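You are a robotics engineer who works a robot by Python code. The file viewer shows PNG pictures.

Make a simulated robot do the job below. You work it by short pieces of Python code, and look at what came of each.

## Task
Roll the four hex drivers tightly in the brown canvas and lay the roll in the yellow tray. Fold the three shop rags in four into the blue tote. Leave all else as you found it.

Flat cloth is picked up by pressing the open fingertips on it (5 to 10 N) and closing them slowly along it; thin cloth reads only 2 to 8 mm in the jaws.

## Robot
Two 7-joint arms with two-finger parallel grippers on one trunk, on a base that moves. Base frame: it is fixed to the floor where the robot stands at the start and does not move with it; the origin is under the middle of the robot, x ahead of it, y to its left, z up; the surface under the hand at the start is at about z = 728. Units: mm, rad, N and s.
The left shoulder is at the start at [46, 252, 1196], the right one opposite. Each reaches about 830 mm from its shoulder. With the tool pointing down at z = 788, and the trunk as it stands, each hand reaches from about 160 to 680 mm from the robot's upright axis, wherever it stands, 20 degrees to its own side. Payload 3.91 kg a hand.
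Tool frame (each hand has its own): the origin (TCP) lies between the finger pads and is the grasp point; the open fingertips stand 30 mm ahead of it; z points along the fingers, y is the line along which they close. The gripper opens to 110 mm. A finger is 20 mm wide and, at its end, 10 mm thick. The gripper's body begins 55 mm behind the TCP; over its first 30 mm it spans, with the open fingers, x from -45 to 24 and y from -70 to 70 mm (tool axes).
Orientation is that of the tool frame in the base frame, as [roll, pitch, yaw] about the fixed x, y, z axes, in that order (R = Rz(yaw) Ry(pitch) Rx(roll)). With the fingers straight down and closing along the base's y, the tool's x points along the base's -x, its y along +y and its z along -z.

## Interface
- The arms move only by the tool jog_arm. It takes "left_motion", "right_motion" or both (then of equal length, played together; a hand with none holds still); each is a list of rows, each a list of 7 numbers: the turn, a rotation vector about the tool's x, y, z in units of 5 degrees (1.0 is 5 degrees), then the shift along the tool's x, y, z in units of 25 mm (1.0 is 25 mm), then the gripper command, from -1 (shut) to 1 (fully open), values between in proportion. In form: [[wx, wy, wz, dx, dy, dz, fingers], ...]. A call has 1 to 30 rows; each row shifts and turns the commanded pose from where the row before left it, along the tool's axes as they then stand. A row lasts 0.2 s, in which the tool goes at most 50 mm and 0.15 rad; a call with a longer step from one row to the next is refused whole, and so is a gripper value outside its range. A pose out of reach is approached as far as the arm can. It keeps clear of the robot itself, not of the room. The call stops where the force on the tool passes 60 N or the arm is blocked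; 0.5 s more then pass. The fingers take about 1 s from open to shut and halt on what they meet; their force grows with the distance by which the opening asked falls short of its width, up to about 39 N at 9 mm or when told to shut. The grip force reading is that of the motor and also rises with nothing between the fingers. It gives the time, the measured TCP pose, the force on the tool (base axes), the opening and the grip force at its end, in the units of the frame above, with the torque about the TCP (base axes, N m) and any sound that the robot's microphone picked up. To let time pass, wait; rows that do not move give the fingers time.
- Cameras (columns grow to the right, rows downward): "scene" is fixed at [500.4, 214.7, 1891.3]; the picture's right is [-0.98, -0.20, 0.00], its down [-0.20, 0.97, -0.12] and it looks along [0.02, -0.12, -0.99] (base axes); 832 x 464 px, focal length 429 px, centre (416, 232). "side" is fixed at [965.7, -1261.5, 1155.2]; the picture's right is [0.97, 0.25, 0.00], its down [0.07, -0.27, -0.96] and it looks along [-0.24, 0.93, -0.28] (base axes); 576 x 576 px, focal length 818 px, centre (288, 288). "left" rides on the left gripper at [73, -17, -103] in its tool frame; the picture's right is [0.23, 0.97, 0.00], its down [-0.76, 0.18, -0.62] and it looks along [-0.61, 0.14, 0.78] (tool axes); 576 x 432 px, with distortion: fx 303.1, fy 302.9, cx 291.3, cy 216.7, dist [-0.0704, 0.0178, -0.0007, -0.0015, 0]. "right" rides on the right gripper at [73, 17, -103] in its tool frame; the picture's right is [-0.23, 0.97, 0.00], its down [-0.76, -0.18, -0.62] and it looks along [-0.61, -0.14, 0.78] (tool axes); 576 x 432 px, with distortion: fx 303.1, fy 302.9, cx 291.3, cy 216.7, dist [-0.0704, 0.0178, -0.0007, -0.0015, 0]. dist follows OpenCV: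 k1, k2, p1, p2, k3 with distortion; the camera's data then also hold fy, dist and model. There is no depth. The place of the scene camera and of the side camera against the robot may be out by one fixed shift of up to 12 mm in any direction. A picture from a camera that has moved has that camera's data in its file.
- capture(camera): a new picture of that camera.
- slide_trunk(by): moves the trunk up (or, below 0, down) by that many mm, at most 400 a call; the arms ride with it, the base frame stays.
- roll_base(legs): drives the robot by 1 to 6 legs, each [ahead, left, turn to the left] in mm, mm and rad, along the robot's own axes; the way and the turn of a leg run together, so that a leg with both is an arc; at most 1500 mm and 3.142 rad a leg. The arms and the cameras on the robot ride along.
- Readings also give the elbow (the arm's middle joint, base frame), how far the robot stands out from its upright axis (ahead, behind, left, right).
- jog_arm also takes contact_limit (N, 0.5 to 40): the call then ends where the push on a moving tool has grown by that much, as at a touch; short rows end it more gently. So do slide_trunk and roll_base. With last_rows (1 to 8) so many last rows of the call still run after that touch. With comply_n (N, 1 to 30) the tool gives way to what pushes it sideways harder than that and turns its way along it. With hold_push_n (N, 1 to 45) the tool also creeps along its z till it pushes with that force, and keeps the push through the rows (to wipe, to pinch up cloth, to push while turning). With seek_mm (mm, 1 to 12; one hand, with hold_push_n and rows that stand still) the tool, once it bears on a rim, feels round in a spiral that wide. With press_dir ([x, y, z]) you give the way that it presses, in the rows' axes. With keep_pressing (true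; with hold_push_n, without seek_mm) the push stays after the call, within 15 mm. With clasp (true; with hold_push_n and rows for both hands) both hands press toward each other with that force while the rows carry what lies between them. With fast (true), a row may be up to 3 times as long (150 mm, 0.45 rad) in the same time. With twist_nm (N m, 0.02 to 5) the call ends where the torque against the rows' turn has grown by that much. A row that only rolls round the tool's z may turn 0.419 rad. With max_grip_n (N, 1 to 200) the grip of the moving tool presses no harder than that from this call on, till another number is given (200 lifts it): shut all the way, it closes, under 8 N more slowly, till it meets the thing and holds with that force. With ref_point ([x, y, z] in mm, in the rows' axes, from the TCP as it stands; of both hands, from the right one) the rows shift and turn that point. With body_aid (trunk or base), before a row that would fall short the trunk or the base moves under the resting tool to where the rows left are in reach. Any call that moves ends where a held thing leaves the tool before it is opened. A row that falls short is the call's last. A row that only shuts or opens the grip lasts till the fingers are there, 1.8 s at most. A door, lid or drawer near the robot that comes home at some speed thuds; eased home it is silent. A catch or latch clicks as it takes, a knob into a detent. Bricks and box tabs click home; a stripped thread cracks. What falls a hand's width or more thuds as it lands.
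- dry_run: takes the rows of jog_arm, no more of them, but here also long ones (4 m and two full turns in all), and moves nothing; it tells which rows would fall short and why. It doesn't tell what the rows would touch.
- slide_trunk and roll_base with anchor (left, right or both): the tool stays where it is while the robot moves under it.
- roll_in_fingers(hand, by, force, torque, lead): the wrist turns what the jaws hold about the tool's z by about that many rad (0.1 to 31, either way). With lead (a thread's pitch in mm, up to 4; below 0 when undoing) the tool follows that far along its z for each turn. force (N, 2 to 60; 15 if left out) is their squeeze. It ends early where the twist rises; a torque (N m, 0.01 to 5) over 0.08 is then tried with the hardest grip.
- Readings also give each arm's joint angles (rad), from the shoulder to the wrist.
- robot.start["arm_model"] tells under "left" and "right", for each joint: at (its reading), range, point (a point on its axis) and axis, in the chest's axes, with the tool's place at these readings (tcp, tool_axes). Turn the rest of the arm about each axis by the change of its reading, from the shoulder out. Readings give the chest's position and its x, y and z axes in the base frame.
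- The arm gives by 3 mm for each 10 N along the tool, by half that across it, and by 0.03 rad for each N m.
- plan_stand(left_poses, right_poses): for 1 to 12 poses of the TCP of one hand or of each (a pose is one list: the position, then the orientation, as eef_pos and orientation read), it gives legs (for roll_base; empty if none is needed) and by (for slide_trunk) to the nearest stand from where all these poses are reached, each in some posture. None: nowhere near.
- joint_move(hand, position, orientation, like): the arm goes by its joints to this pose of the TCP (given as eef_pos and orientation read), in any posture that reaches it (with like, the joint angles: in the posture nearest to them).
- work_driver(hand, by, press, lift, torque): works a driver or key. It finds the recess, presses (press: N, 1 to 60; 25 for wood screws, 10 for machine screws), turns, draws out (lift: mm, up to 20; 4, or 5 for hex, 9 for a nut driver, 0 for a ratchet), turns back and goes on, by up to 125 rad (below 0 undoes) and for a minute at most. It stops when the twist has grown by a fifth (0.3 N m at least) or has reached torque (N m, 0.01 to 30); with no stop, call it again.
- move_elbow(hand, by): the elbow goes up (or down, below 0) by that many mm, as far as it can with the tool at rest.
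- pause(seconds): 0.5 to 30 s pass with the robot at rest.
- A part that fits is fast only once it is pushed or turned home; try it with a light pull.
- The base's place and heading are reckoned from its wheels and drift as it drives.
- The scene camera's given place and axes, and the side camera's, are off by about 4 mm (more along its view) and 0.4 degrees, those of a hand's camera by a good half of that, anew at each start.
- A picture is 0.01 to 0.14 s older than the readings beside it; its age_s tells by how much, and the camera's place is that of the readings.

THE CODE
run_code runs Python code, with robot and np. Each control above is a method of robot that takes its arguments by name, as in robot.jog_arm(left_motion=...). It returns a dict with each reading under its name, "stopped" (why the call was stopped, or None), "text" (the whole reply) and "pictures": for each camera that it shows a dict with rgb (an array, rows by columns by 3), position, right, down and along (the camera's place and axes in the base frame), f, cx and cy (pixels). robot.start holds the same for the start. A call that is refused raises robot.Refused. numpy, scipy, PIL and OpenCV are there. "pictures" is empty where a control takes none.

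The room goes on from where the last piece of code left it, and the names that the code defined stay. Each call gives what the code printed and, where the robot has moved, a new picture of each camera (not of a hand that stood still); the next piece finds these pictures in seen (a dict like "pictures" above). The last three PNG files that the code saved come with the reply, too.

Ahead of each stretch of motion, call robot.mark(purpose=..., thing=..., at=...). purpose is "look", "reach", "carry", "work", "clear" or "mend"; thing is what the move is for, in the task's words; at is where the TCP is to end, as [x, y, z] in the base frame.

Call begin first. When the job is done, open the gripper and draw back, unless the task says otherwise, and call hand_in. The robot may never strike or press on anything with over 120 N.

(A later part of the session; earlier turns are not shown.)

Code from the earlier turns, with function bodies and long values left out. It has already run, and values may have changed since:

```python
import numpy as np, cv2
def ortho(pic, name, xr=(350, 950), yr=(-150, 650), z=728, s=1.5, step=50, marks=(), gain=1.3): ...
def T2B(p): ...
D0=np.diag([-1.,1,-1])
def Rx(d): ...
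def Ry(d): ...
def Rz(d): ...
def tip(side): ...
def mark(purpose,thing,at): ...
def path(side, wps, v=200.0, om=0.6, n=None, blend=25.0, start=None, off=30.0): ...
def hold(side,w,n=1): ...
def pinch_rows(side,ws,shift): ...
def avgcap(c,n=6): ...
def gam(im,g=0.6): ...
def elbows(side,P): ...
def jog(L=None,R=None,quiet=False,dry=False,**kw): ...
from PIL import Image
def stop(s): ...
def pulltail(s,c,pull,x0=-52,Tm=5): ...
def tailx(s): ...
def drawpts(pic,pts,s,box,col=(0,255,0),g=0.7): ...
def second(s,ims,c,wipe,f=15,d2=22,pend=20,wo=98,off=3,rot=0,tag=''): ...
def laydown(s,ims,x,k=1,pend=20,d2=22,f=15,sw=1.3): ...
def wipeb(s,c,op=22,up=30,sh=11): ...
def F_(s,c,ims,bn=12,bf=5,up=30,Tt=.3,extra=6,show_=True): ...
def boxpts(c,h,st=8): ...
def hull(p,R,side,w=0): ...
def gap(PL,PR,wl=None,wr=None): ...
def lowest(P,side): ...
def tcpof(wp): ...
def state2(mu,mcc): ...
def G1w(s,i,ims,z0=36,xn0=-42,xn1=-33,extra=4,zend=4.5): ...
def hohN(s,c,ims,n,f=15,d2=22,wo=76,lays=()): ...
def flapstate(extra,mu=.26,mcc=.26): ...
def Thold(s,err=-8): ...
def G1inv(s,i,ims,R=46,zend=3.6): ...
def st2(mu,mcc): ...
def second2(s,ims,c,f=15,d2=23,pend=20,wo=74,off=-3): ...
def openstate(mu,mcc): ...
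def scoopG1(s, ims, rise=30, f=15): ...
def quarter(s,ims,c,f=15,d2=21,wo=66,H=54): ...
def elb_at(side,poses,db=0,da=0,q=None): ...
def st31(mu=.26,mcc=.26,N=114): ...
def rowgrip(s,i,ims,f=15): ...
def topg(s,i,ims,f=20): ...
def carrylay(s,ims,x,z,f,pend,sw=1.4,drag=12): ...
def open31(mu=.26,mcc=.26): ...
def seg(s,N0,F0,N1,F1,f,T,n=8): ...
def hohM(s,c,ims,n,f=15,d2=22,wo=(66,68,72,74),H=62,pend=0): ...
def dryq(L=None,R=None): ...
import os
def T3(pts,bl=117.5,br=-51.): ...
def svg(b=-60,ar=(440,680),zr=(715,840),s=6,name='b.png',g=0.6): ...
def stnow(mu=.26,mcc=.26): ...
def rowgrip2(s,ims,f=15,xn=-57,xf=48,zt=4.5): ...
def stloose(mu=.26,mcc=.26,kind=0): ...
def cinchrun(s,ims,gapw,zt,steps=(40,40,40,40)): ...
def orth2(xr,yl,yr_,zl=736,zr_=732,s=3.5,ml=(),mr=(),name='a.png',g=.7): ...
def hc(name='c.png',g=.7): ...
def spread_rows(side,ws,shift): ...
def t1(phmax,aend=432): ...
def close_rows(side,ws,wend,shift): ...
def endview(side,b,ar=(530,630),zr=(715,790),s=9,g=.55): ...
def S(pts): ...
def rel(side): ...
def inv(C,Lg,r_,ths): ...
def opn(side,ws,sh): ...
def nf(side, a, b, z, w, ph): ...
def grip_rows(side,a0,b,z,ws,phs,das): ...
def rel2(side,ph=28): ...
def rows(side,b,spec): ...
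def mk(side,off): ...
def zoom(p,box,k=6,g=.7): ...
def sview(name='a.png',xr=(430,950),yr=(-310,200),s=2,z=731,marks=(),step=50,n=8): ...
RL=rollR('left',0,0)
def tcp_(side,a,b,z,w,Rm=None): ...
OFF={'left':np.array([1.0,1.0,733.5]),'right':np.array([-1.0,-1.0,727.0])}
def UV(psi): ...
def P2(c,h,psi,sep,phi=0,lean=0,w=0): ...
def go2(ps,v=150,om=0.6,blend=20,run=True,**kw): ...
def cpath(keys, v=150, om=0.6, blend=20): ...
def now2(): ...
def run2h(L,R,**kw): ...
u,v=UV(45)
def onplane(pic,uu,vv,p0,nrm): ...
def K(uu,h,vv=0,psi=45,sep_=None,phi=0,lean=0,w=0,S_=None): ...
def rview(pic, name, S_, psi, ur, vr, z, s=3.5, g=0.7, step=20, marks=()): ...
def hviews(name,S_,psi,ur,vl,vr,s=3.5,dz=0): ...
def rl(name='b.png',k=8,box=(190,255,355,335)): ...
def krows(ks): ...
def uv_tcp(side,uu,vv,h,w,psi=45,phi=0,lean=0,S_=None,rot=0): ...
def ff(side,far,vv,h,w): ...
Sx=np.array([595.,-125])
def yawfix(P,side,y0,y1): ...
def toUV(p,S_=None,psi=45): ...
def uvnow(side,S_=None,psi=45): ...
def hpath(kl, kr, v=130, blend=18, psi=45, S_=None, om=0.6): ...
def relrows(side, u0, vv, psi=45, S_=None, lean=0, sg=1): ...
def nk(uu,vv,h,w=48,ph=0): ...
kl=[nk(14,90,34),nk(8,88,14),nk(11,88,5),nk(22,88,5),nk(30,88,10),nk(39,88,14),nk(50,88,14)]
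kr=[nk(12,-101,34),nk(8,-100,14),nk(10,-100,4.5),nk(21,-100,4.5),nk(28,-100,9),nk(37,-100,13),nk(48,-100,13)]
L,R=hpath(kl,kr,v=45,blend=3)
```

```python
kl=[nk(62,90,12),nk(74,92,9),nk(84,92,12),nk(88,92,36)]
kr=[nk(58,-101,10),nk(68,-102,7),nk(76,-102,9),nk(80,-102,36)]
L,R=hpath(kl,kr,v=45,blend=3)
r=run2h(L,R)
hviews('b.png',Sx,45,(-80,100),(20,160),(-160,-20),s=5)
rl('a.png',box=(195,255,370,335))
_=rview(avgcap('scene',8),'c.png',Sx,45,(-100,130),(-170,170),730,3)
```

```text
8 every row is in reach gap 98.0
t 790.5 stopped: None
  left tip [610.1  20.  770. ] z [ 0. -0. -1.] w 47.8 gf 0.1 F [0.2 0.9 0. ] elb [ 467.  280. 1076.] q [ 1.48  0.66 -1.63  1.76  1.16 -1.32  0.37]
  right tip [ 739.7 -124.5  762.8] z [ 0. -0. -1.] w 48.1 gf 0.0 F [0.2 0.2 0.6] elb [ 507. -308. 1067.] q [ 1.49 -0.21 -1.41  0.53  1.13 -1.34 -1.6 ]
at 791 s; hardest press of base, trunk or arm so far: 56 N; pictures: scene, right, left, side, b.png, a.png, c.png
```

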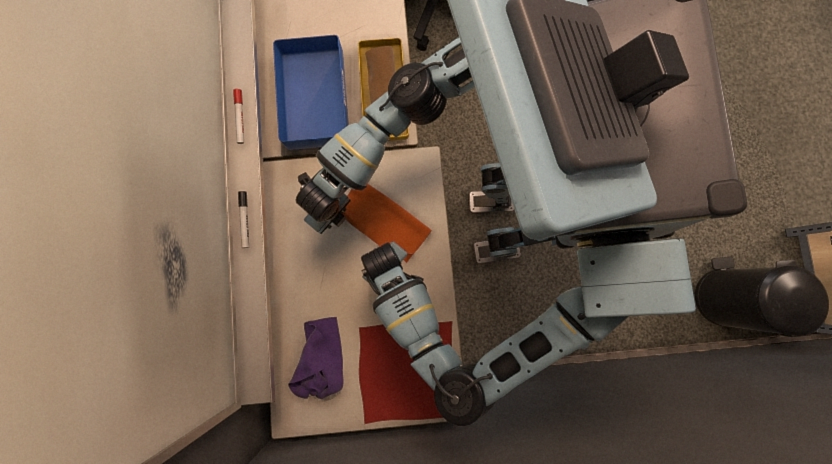

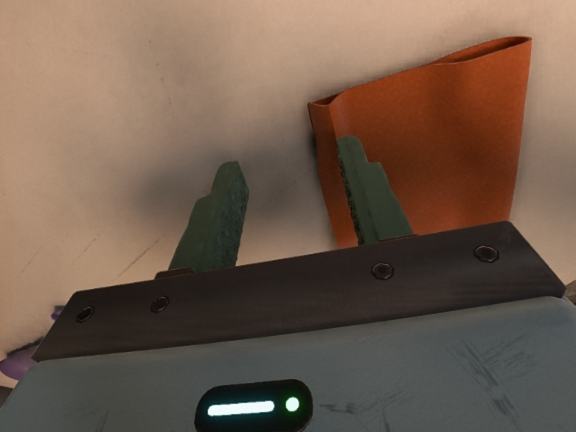

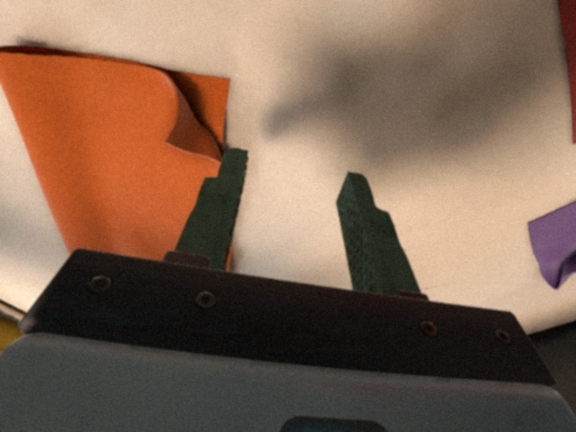

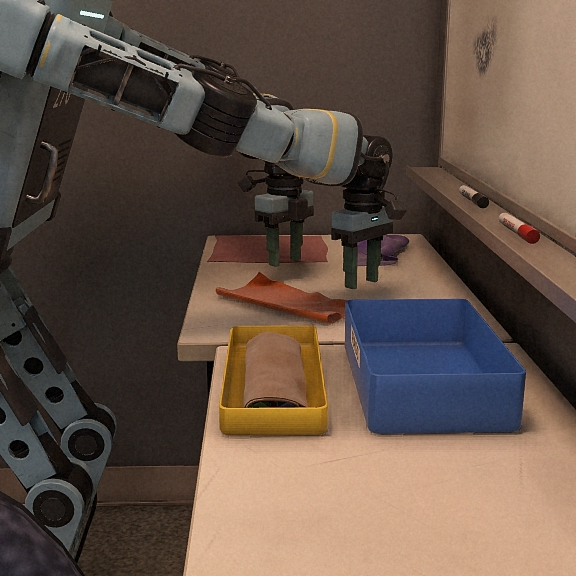

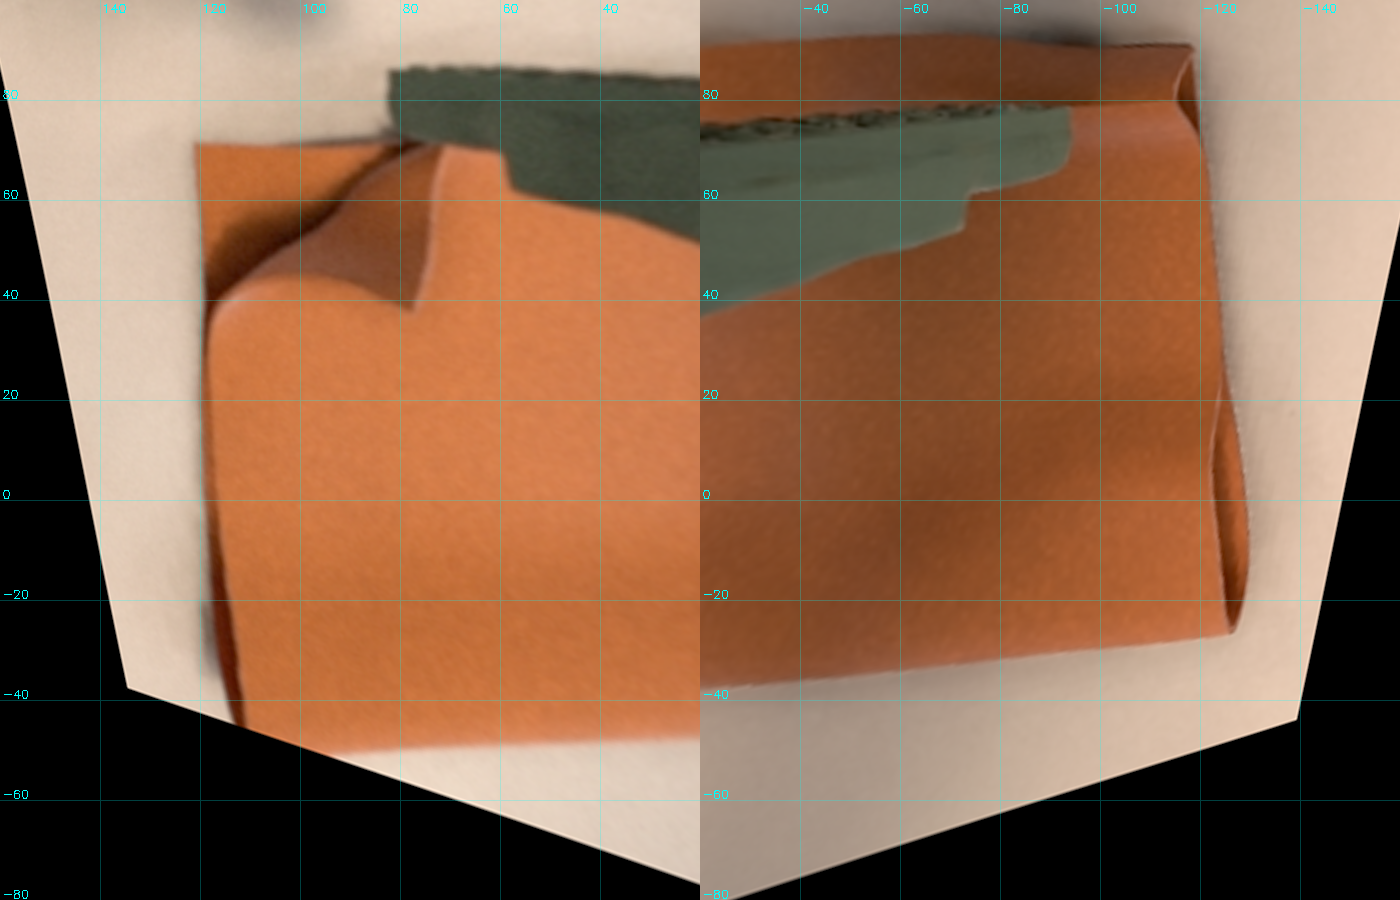

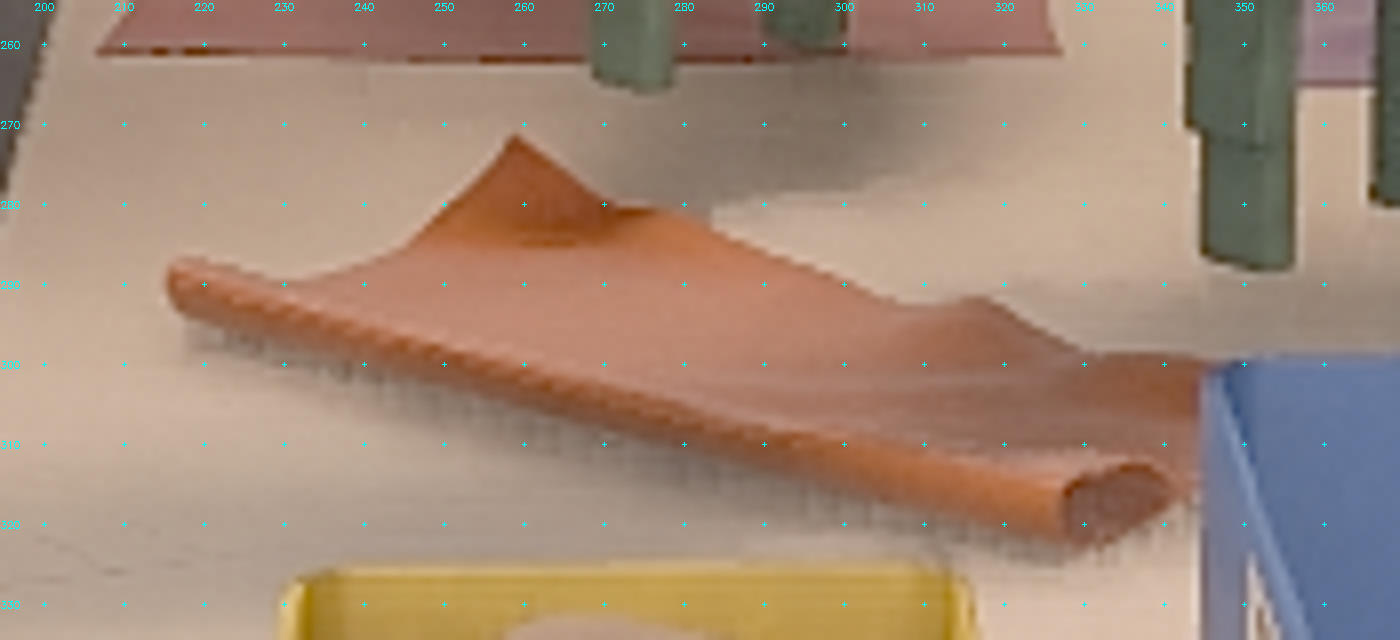

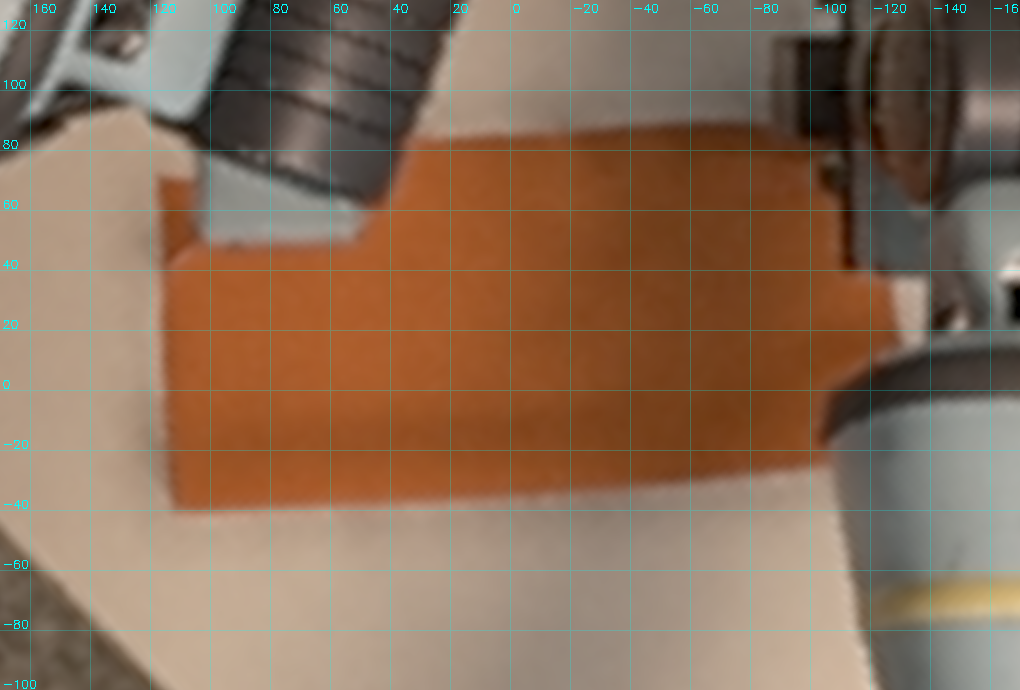

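```python
robot.mark(purpose='work',thing='orange shop rag',at=[float(x) for x in T2B(np.r_[Sx+87*u+103*v,765])])
kl=[nk(50,86,40),nk(28,80,34),nk(30,80,17),nk(44,90,15),nk(57,100,10),nk(63,104,3.0)]
kr=[(95,-100,48,0,0,50,-12),(80,-98,56,0,0,52,-25),(72,-97,60,0,0,54,-33),(64,-96,62,0,0,56,-42),(56,-95,62,0,0,56,-52),(52,-94,62,0,0,56,-58)]
L,R=hpath(kl,kr,v=60,blend=4)
r=run2h(L,R)
hviews('b.png',Sx,45,(-80,100),(20,160),(-160,-20),s=5)
rl('a.png',box=(195,255,370,335))
```

```text
12 every row is in reach gap 65.0
t 793.4 stopped: None
  left tip [583.6  11.7 736.4] z [ 0. -0. -1.] w 47.8 gf 0.0 F [0.4 1.  0. ] elb [ 460.  277. 1057.] q [ 1.42  0.65 -1.67  1.78  1.08 -1.28  0.45]
  right tip [ 697.6 -155.2  789.3] z [ 0.   -0.01 -1.  ] w 56.9 gf 0.1 F [0.1 0.1 0.2] elb [ 511. -398. 1043.] q [ 1.42  0.07 -1.34  1.12  1.04 -1.51 -0.34]
at 793 s; hardest press of base, trunk or arm so far: 56 N; pictures: scene, right, left, side, b.png, a.png
```

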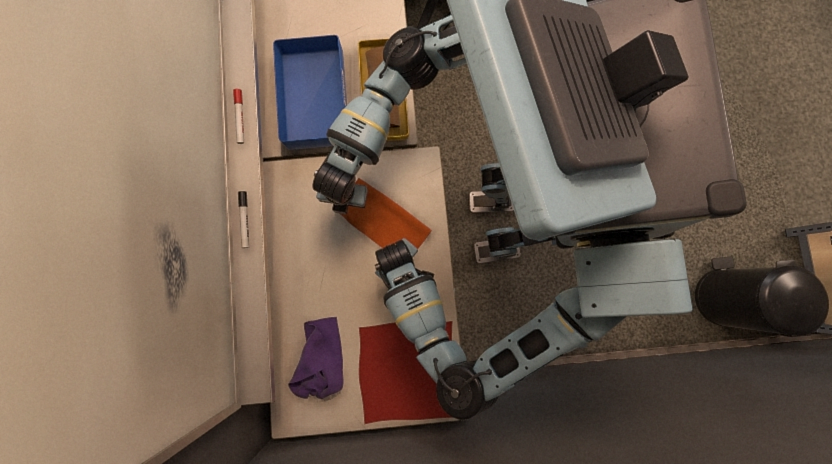

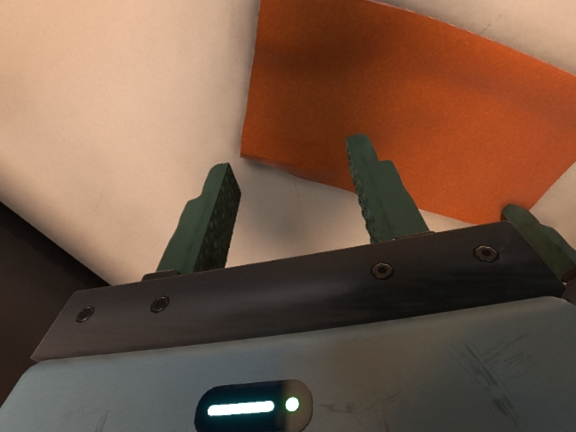

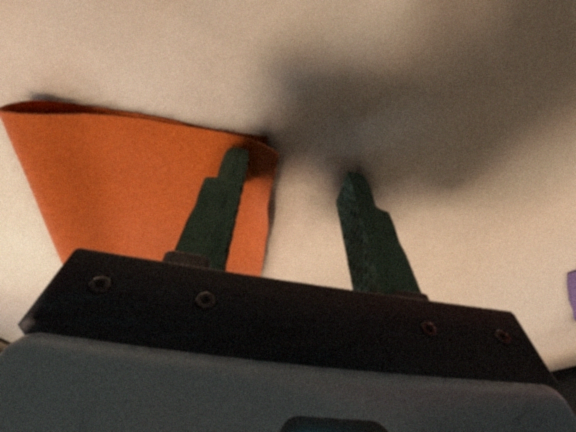

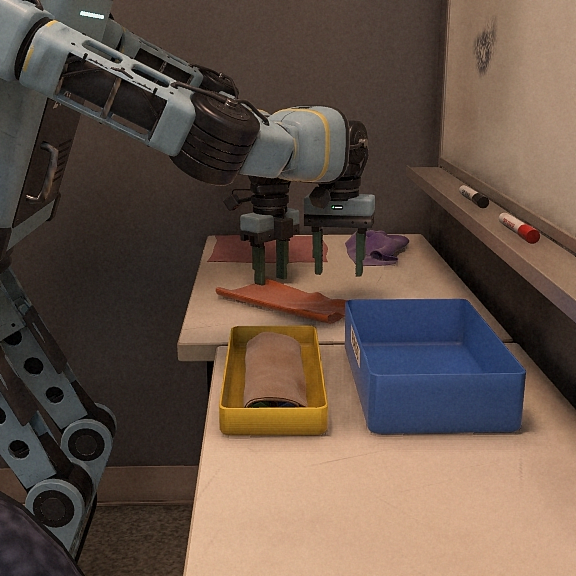

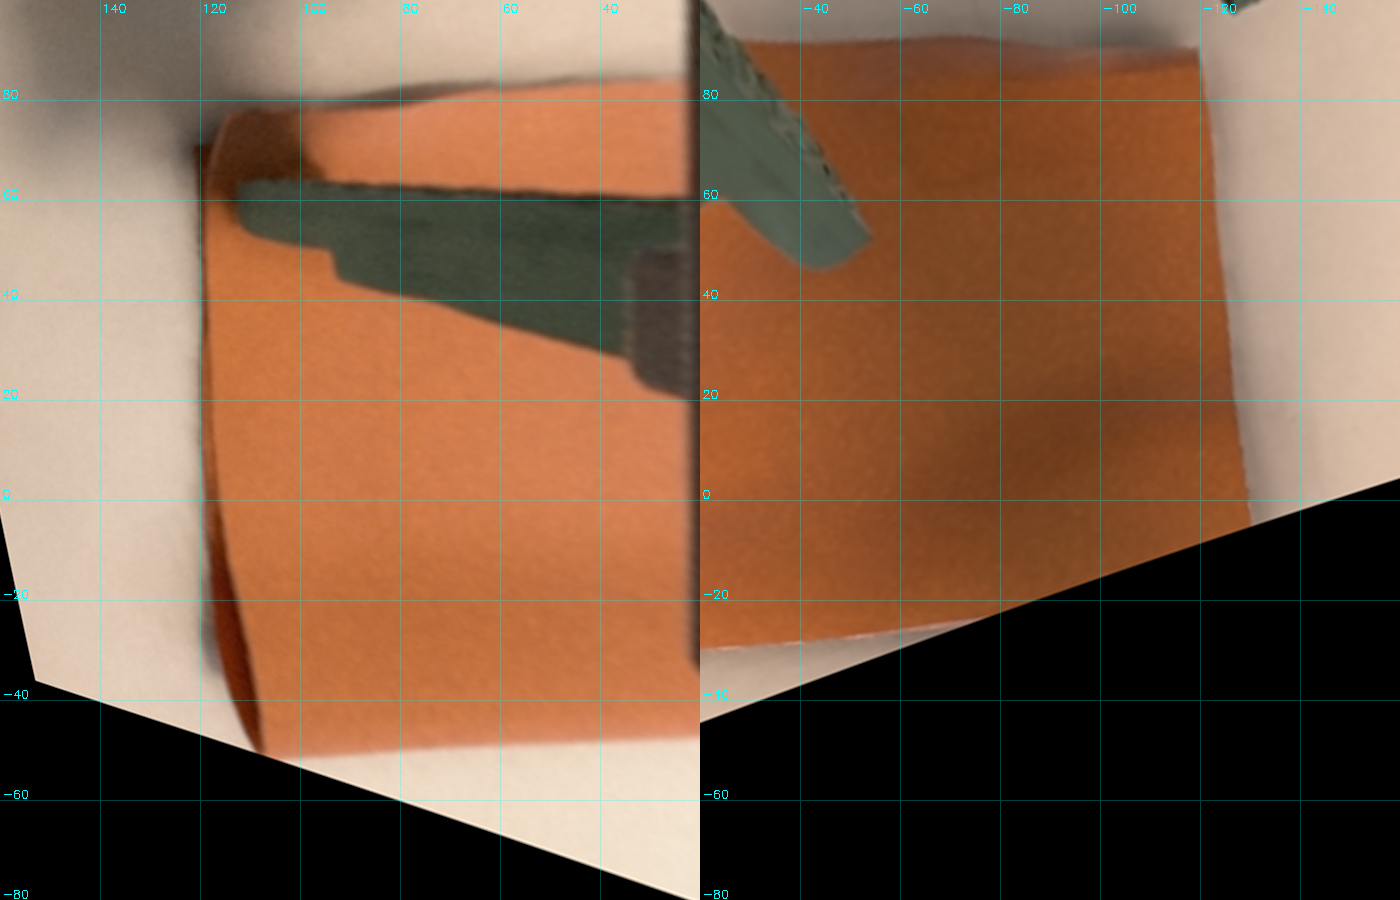

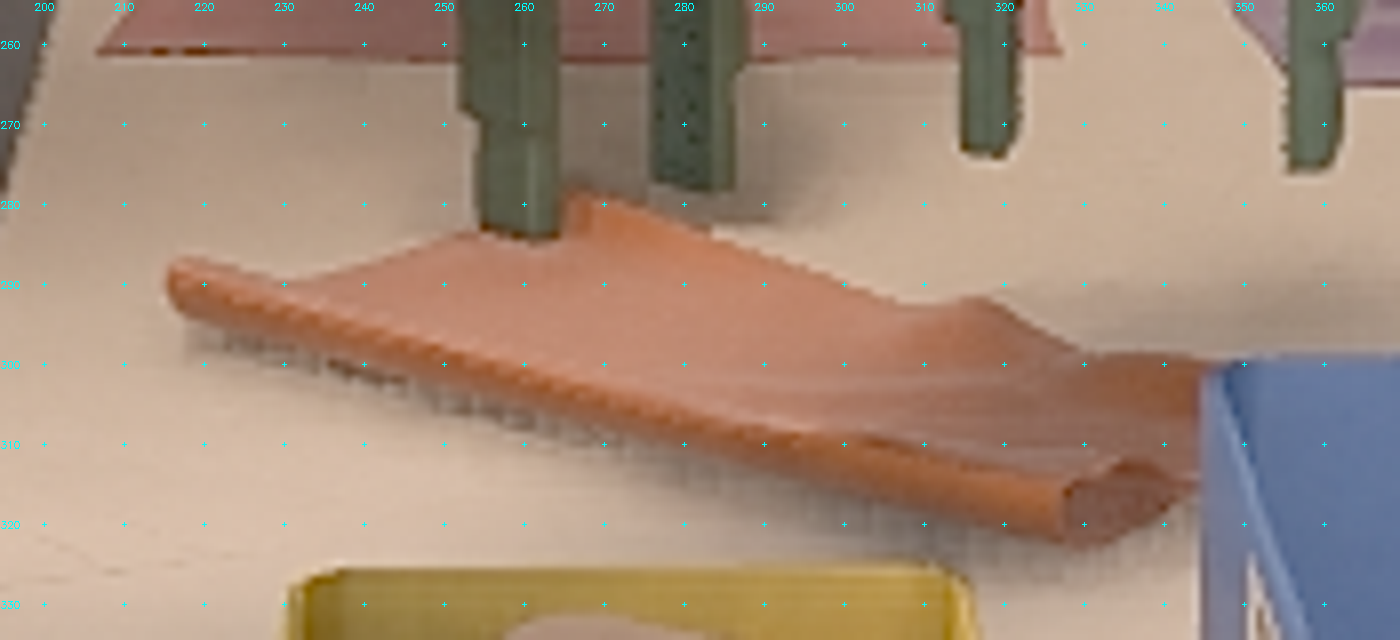

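```python
pc=Sx+27*u-2.5*v
mark('reach','orange shop rag',(pc[0],pc[1],763))
tl=tip('left')
L=path('left',[((tl[0]+3,tl[1]+3,775),None,48),((600,70,830),Rz(20)@RL,70),((600,100,835),Rz(5)@RL,90)],v=130,blend=12)
Rg=Rz(49.6)@D0
R=path('right',[((660,-130,790),Rz(60)@D0,56),((pc[0]+2,pc[1]-3,765),Rg,56),((pc[0]-1,pc[1]-1,745),Rg,56),((pc[0]-1,pc[1]-1,734),Rg,56)],v=100,blend=10)
n=max(len(L),len(R));L+= [L[-1]]*(n-len(L));R=[hold('right',56)[0]]*(n-len(R))+R
print(elbows('left',L)[:,1].round())
r=run2h(L,R)
rr=avgcap('right',4)
_=rview(rr,'a.png',Sx+OFF['right'][:2],45,(-60,110),(-150,150),729,4,marks=[(27,-2.5)])
```

```text
[280. 286. 296. 307. 317. 327. 335. 342. 346.]
9 every row is in reach gap 65.0
t 795.7 stopped: None
  left tip [600.7  99.2 835.5] z [-0.  0. -1.] w 90.0 gf 0.1 F [0.4 0.5 0.1] elb [ 430.  345. 1130.] q [ 1.63  0.92 -1.65  1.94  1.29 -1.35 -0.43]
  right tip [ 614.5 -108.5  734.2] z [ 0.  0. -1.] w 56.9 gf 0.0 F [ 0.1 -0.3  0.8] elb [ 479. -384.  994.] q [ 1.25  0.02 -1.38  1.25  0.88 -1.5   0.31]
at 796 s; hardest press of base, trunk or arm so far: 56 N; pictures: scene, right, left, side, a.png
```

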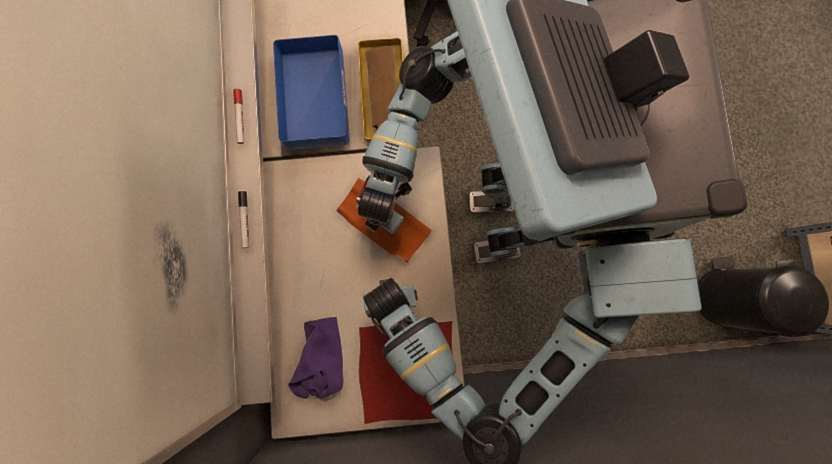

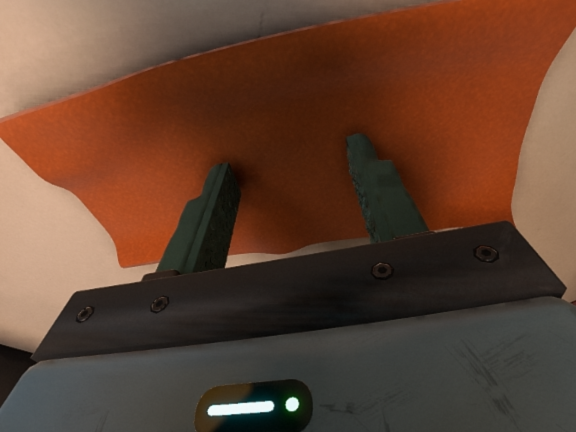

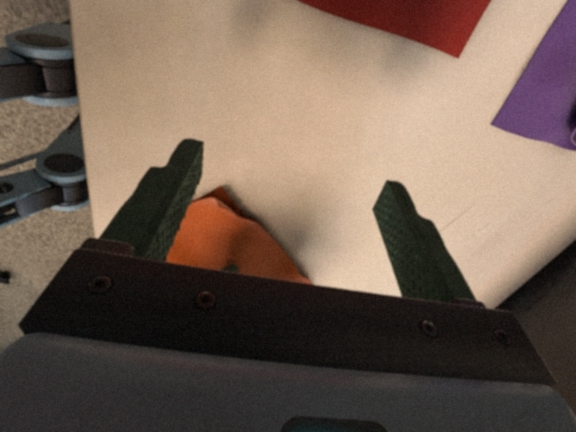

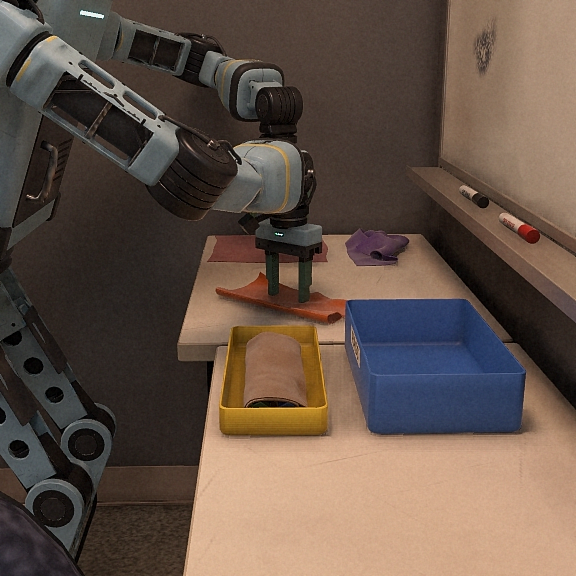

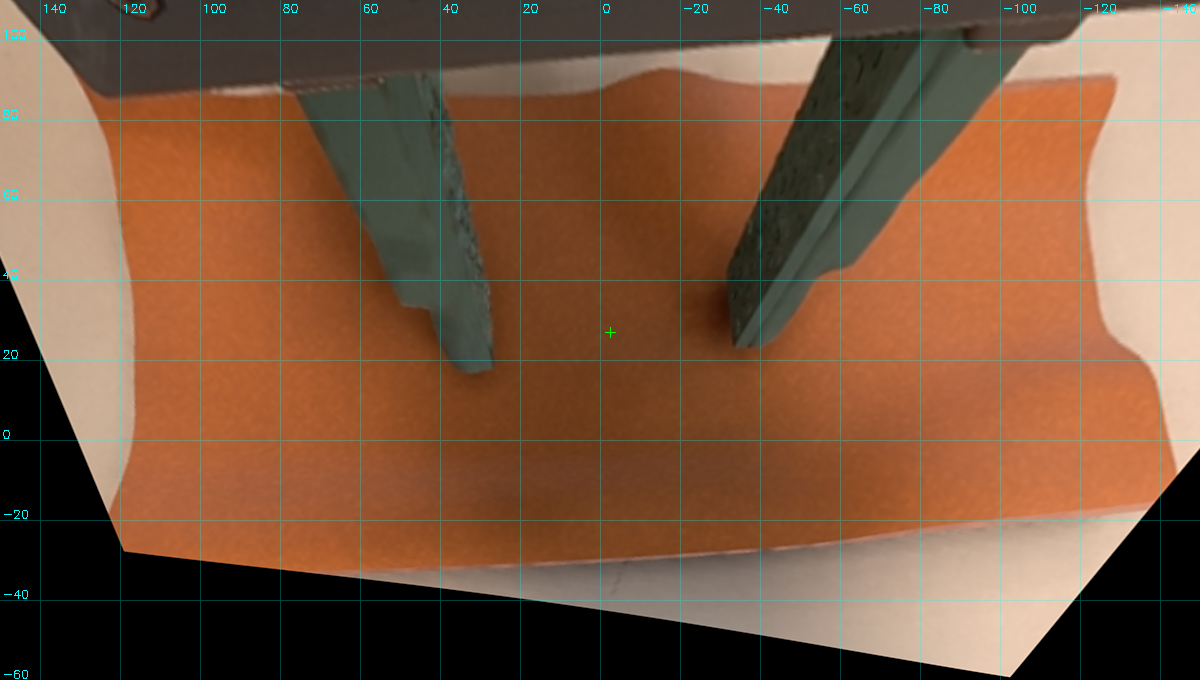

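```python
mark('work','orange shop rag',(pc[0],pc[1],758))
ws=[56,56,56,52,48,44,40,36,32,28,24,20,16,12,0,0]
R=pinch_rows('right',ws,(0,0,0))
r=jog(None,R,hold_push_n=9,max_grip_n=200)
rl('a.png',box=(195,255,370,335))
rr=avgcap('right',4);Image.fromarray(zoom(rr,(60,10,540,290),3,.6)).save('b.png')
```

```text
t 804.4 stopped: None
  right tip [ 614.6 -106.9  727.8] z [-0.    0.01 -1.  ] w 7.0 gf 19.2 F [-0.2 -0.1 11. ] elb [ 477. -380.  991.] q [ 1.24  0.01 -1.38  1.23  0.88 -1.48  0.31]
at 804 s; hardest press of base, trunk or arm so far: 56 N; pictures: scene, right, side, a.png, b.png
```

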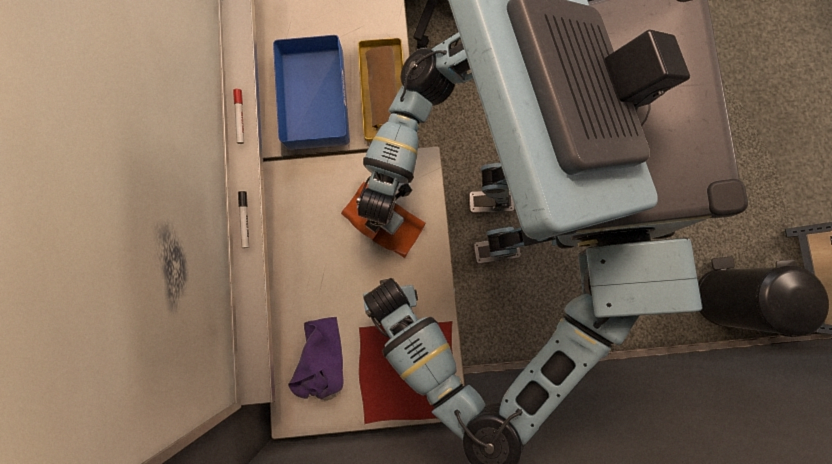

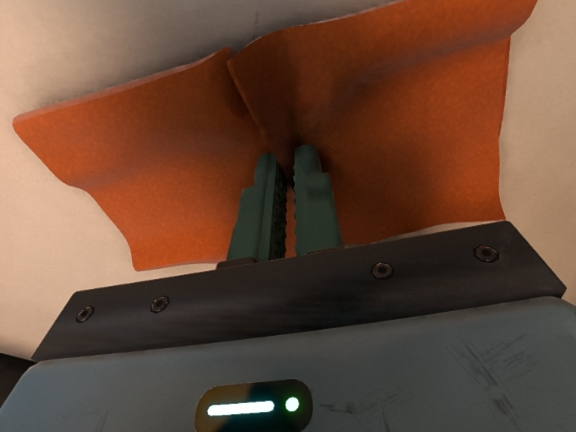

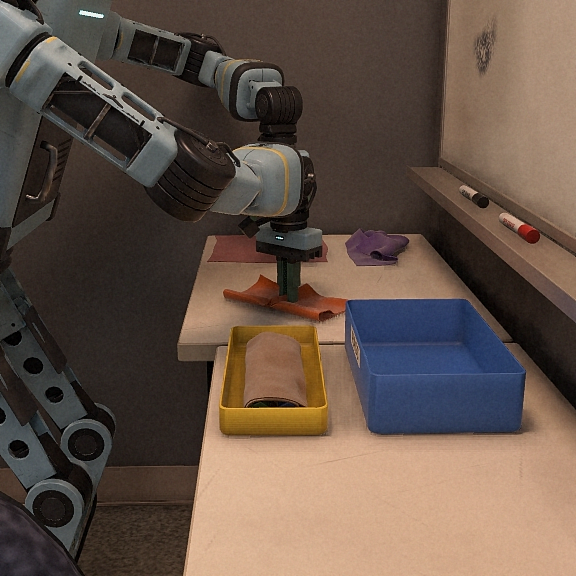

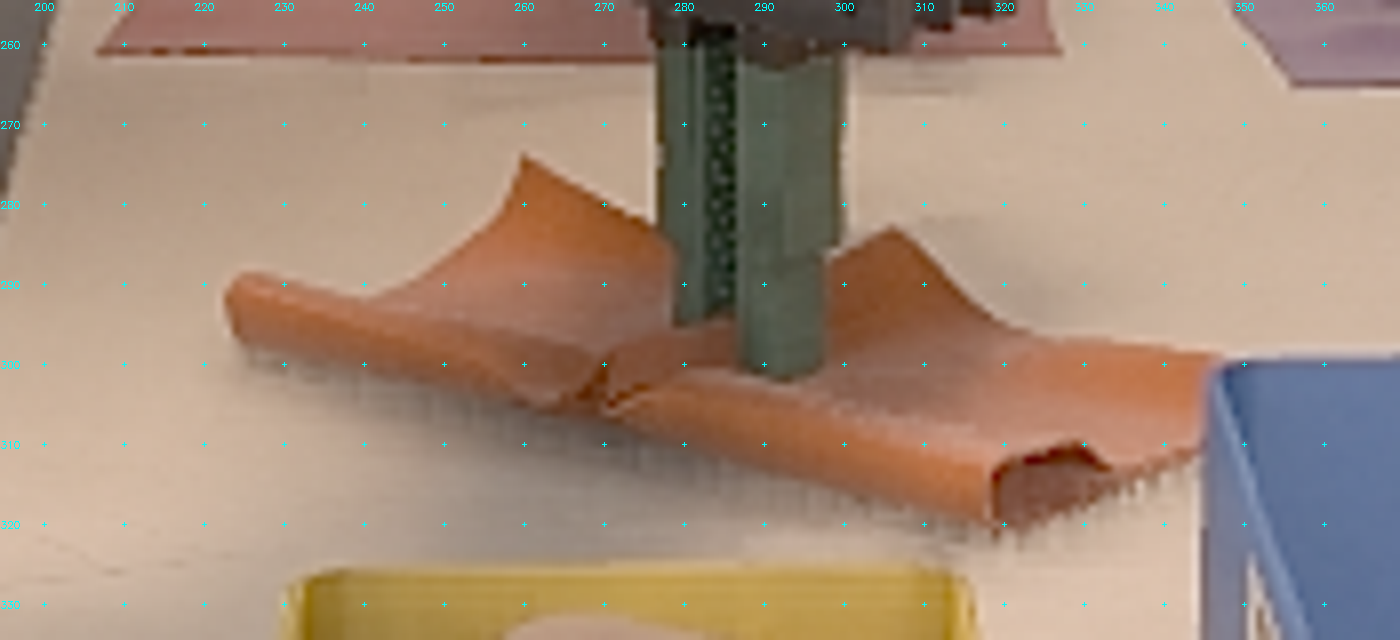

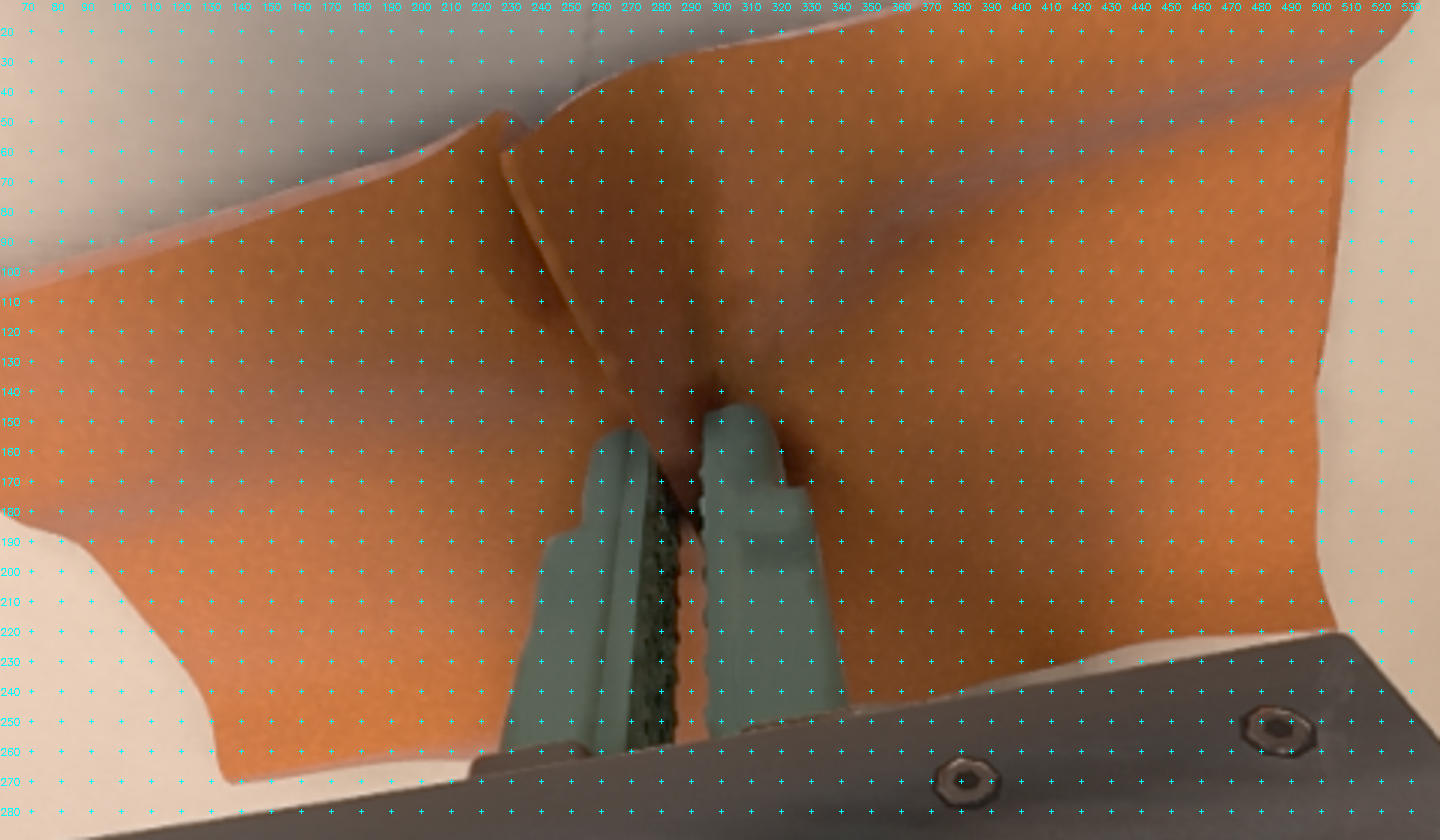

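```python
mark('carry','orange shop rag',(650,-190,905))
t0=tip('right')
R=path('right',[((t0[0],t0[1],740),Rg,0),((t0[0]+3,t0[1]-4,790),Rg,0),((t0[0]+10,t0[1]-15,845),Rz(42)@D0,0),((650,-170,880),Rz(20)@D0,0)],v=90,blend=12)
t=dryq(None,R);print(t[:100])
if t.startswith('every'): r=jog(None,R)
rl('a.png',k=7,box=(230,190,380,310))
rr=avgcap('right',4);Image.fromarray(zoom(rr,(120,10,460,290),4,.6)).save('b.png')
```

```text
every row is in reach
t 807.2 stopped: None
  right tip [ 650.4 -171.8  875.5] z [ 0. -0. -1.] w 3.9 gf 39.1 F [-0.2  0.5 -0.4] elb [ 509. -441. 1044.] q [ 1.4   0.19 -1.19  1.52  1.04 -1.79  0.82]
at 808 s; hardest press of base, trunk or arm so far: 56 N; pictures: scene, right, side, a.png, b.png
```

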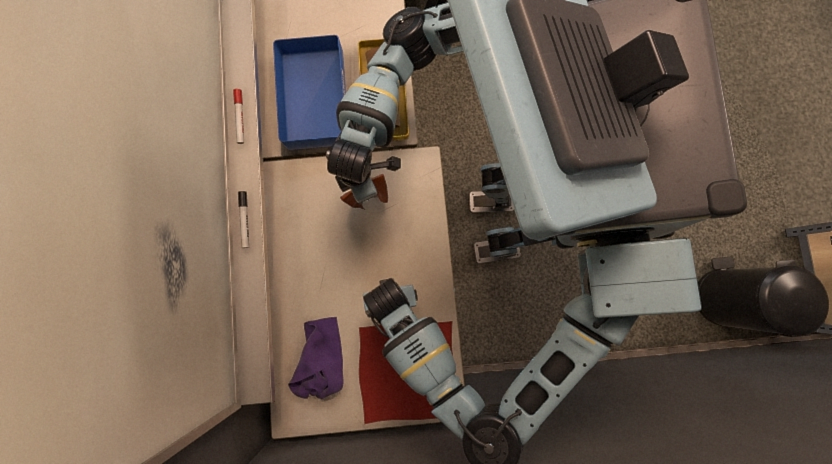

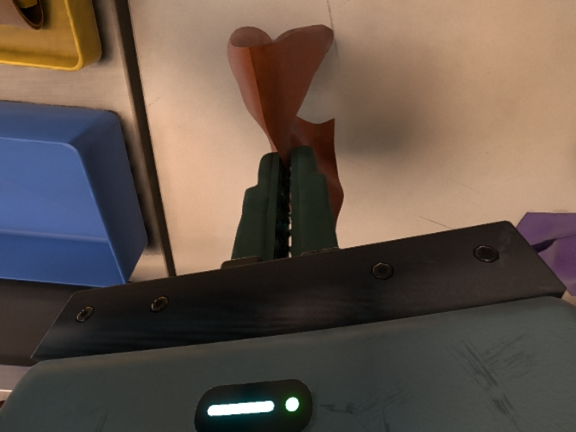

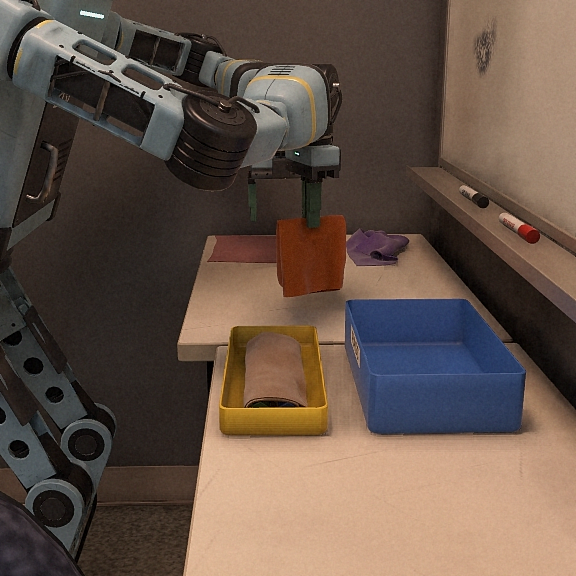

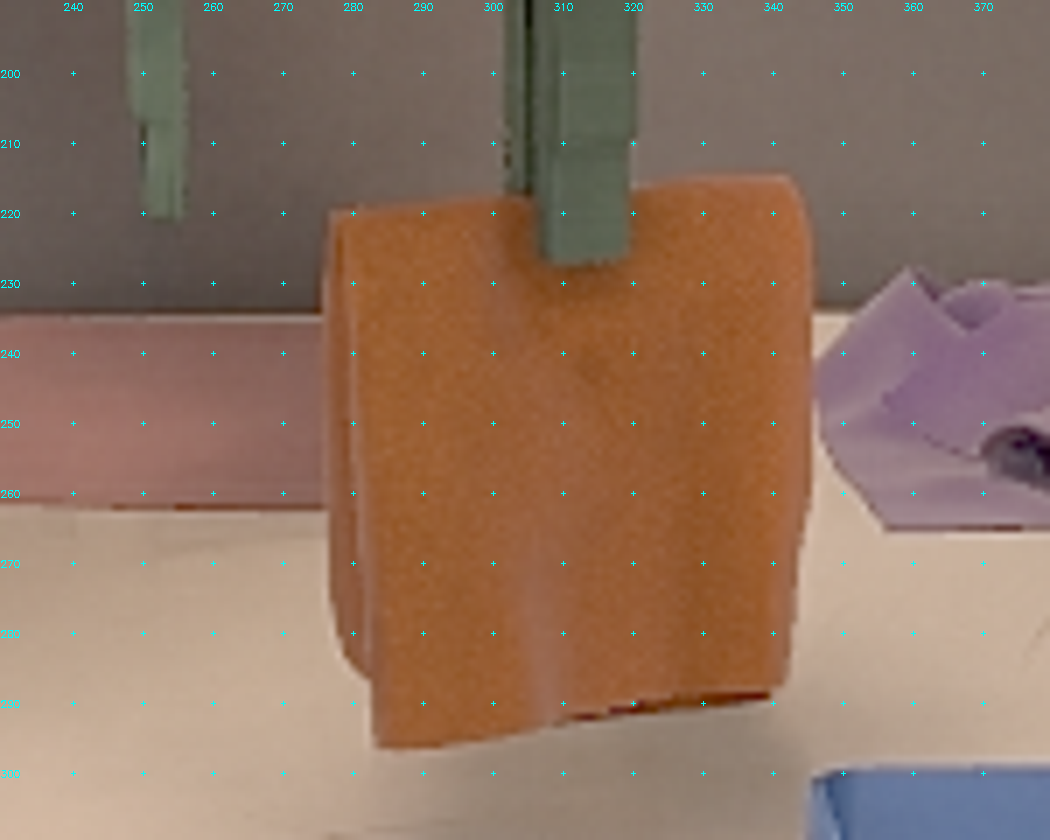

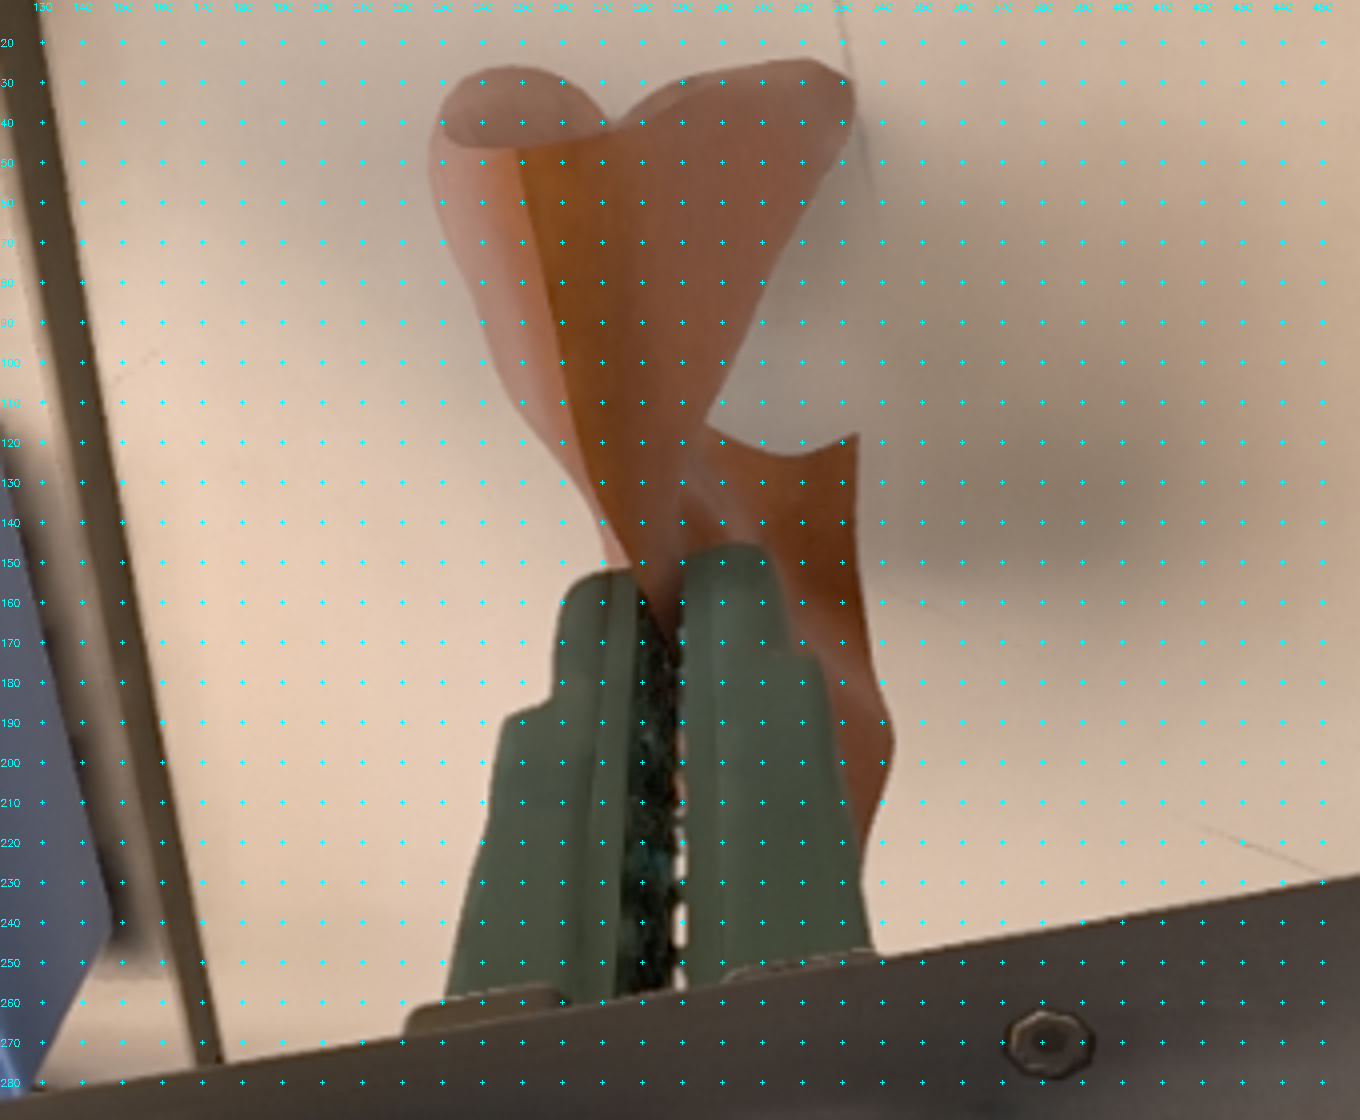

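```python
sc=avgcap('scene',8);sc['rgb']=gam(sc['rgb'],.7)
ortho(sc,'_l.png',xr=(670,900),yr=(-660,-300),z=800,s=2.6,step=20,gain=1);A=np.array(Image.open('_l.png'))
ortho(sc,'_l.png',xr=(670,900),yr=(-660,-300),z=731,s=2.6,step=20,gain=1);B=np.array(Image.open('_l.png'));os.remove('_l.png')
Image.fromarray(np.vstack([A,B])).save('a.png')
def Rt(t,lean=0): return Ry(-lean)@Rx(t)@D0   # t>0: body leans toward -b
print(Rt(30)[:,2])
R=path('right',[((720,-270,925),Rz(8)@D0,0),((783,-372,922),D0,0),((783,-374,843),D0,0),((783,-409,834),Rt(15),0),((783,-443,816),Rt(26),0),((783,-472,778),Rt(32),0)],v=130,blend=12)
print(len(R),dryq(None,R))
```

```text
[ 0.         0.5       -0.8660254]
20 every row is in reach
at 808 s; hardest press of base, trunk or arm so far: 56 N; pictures: scene, side, a.png
```

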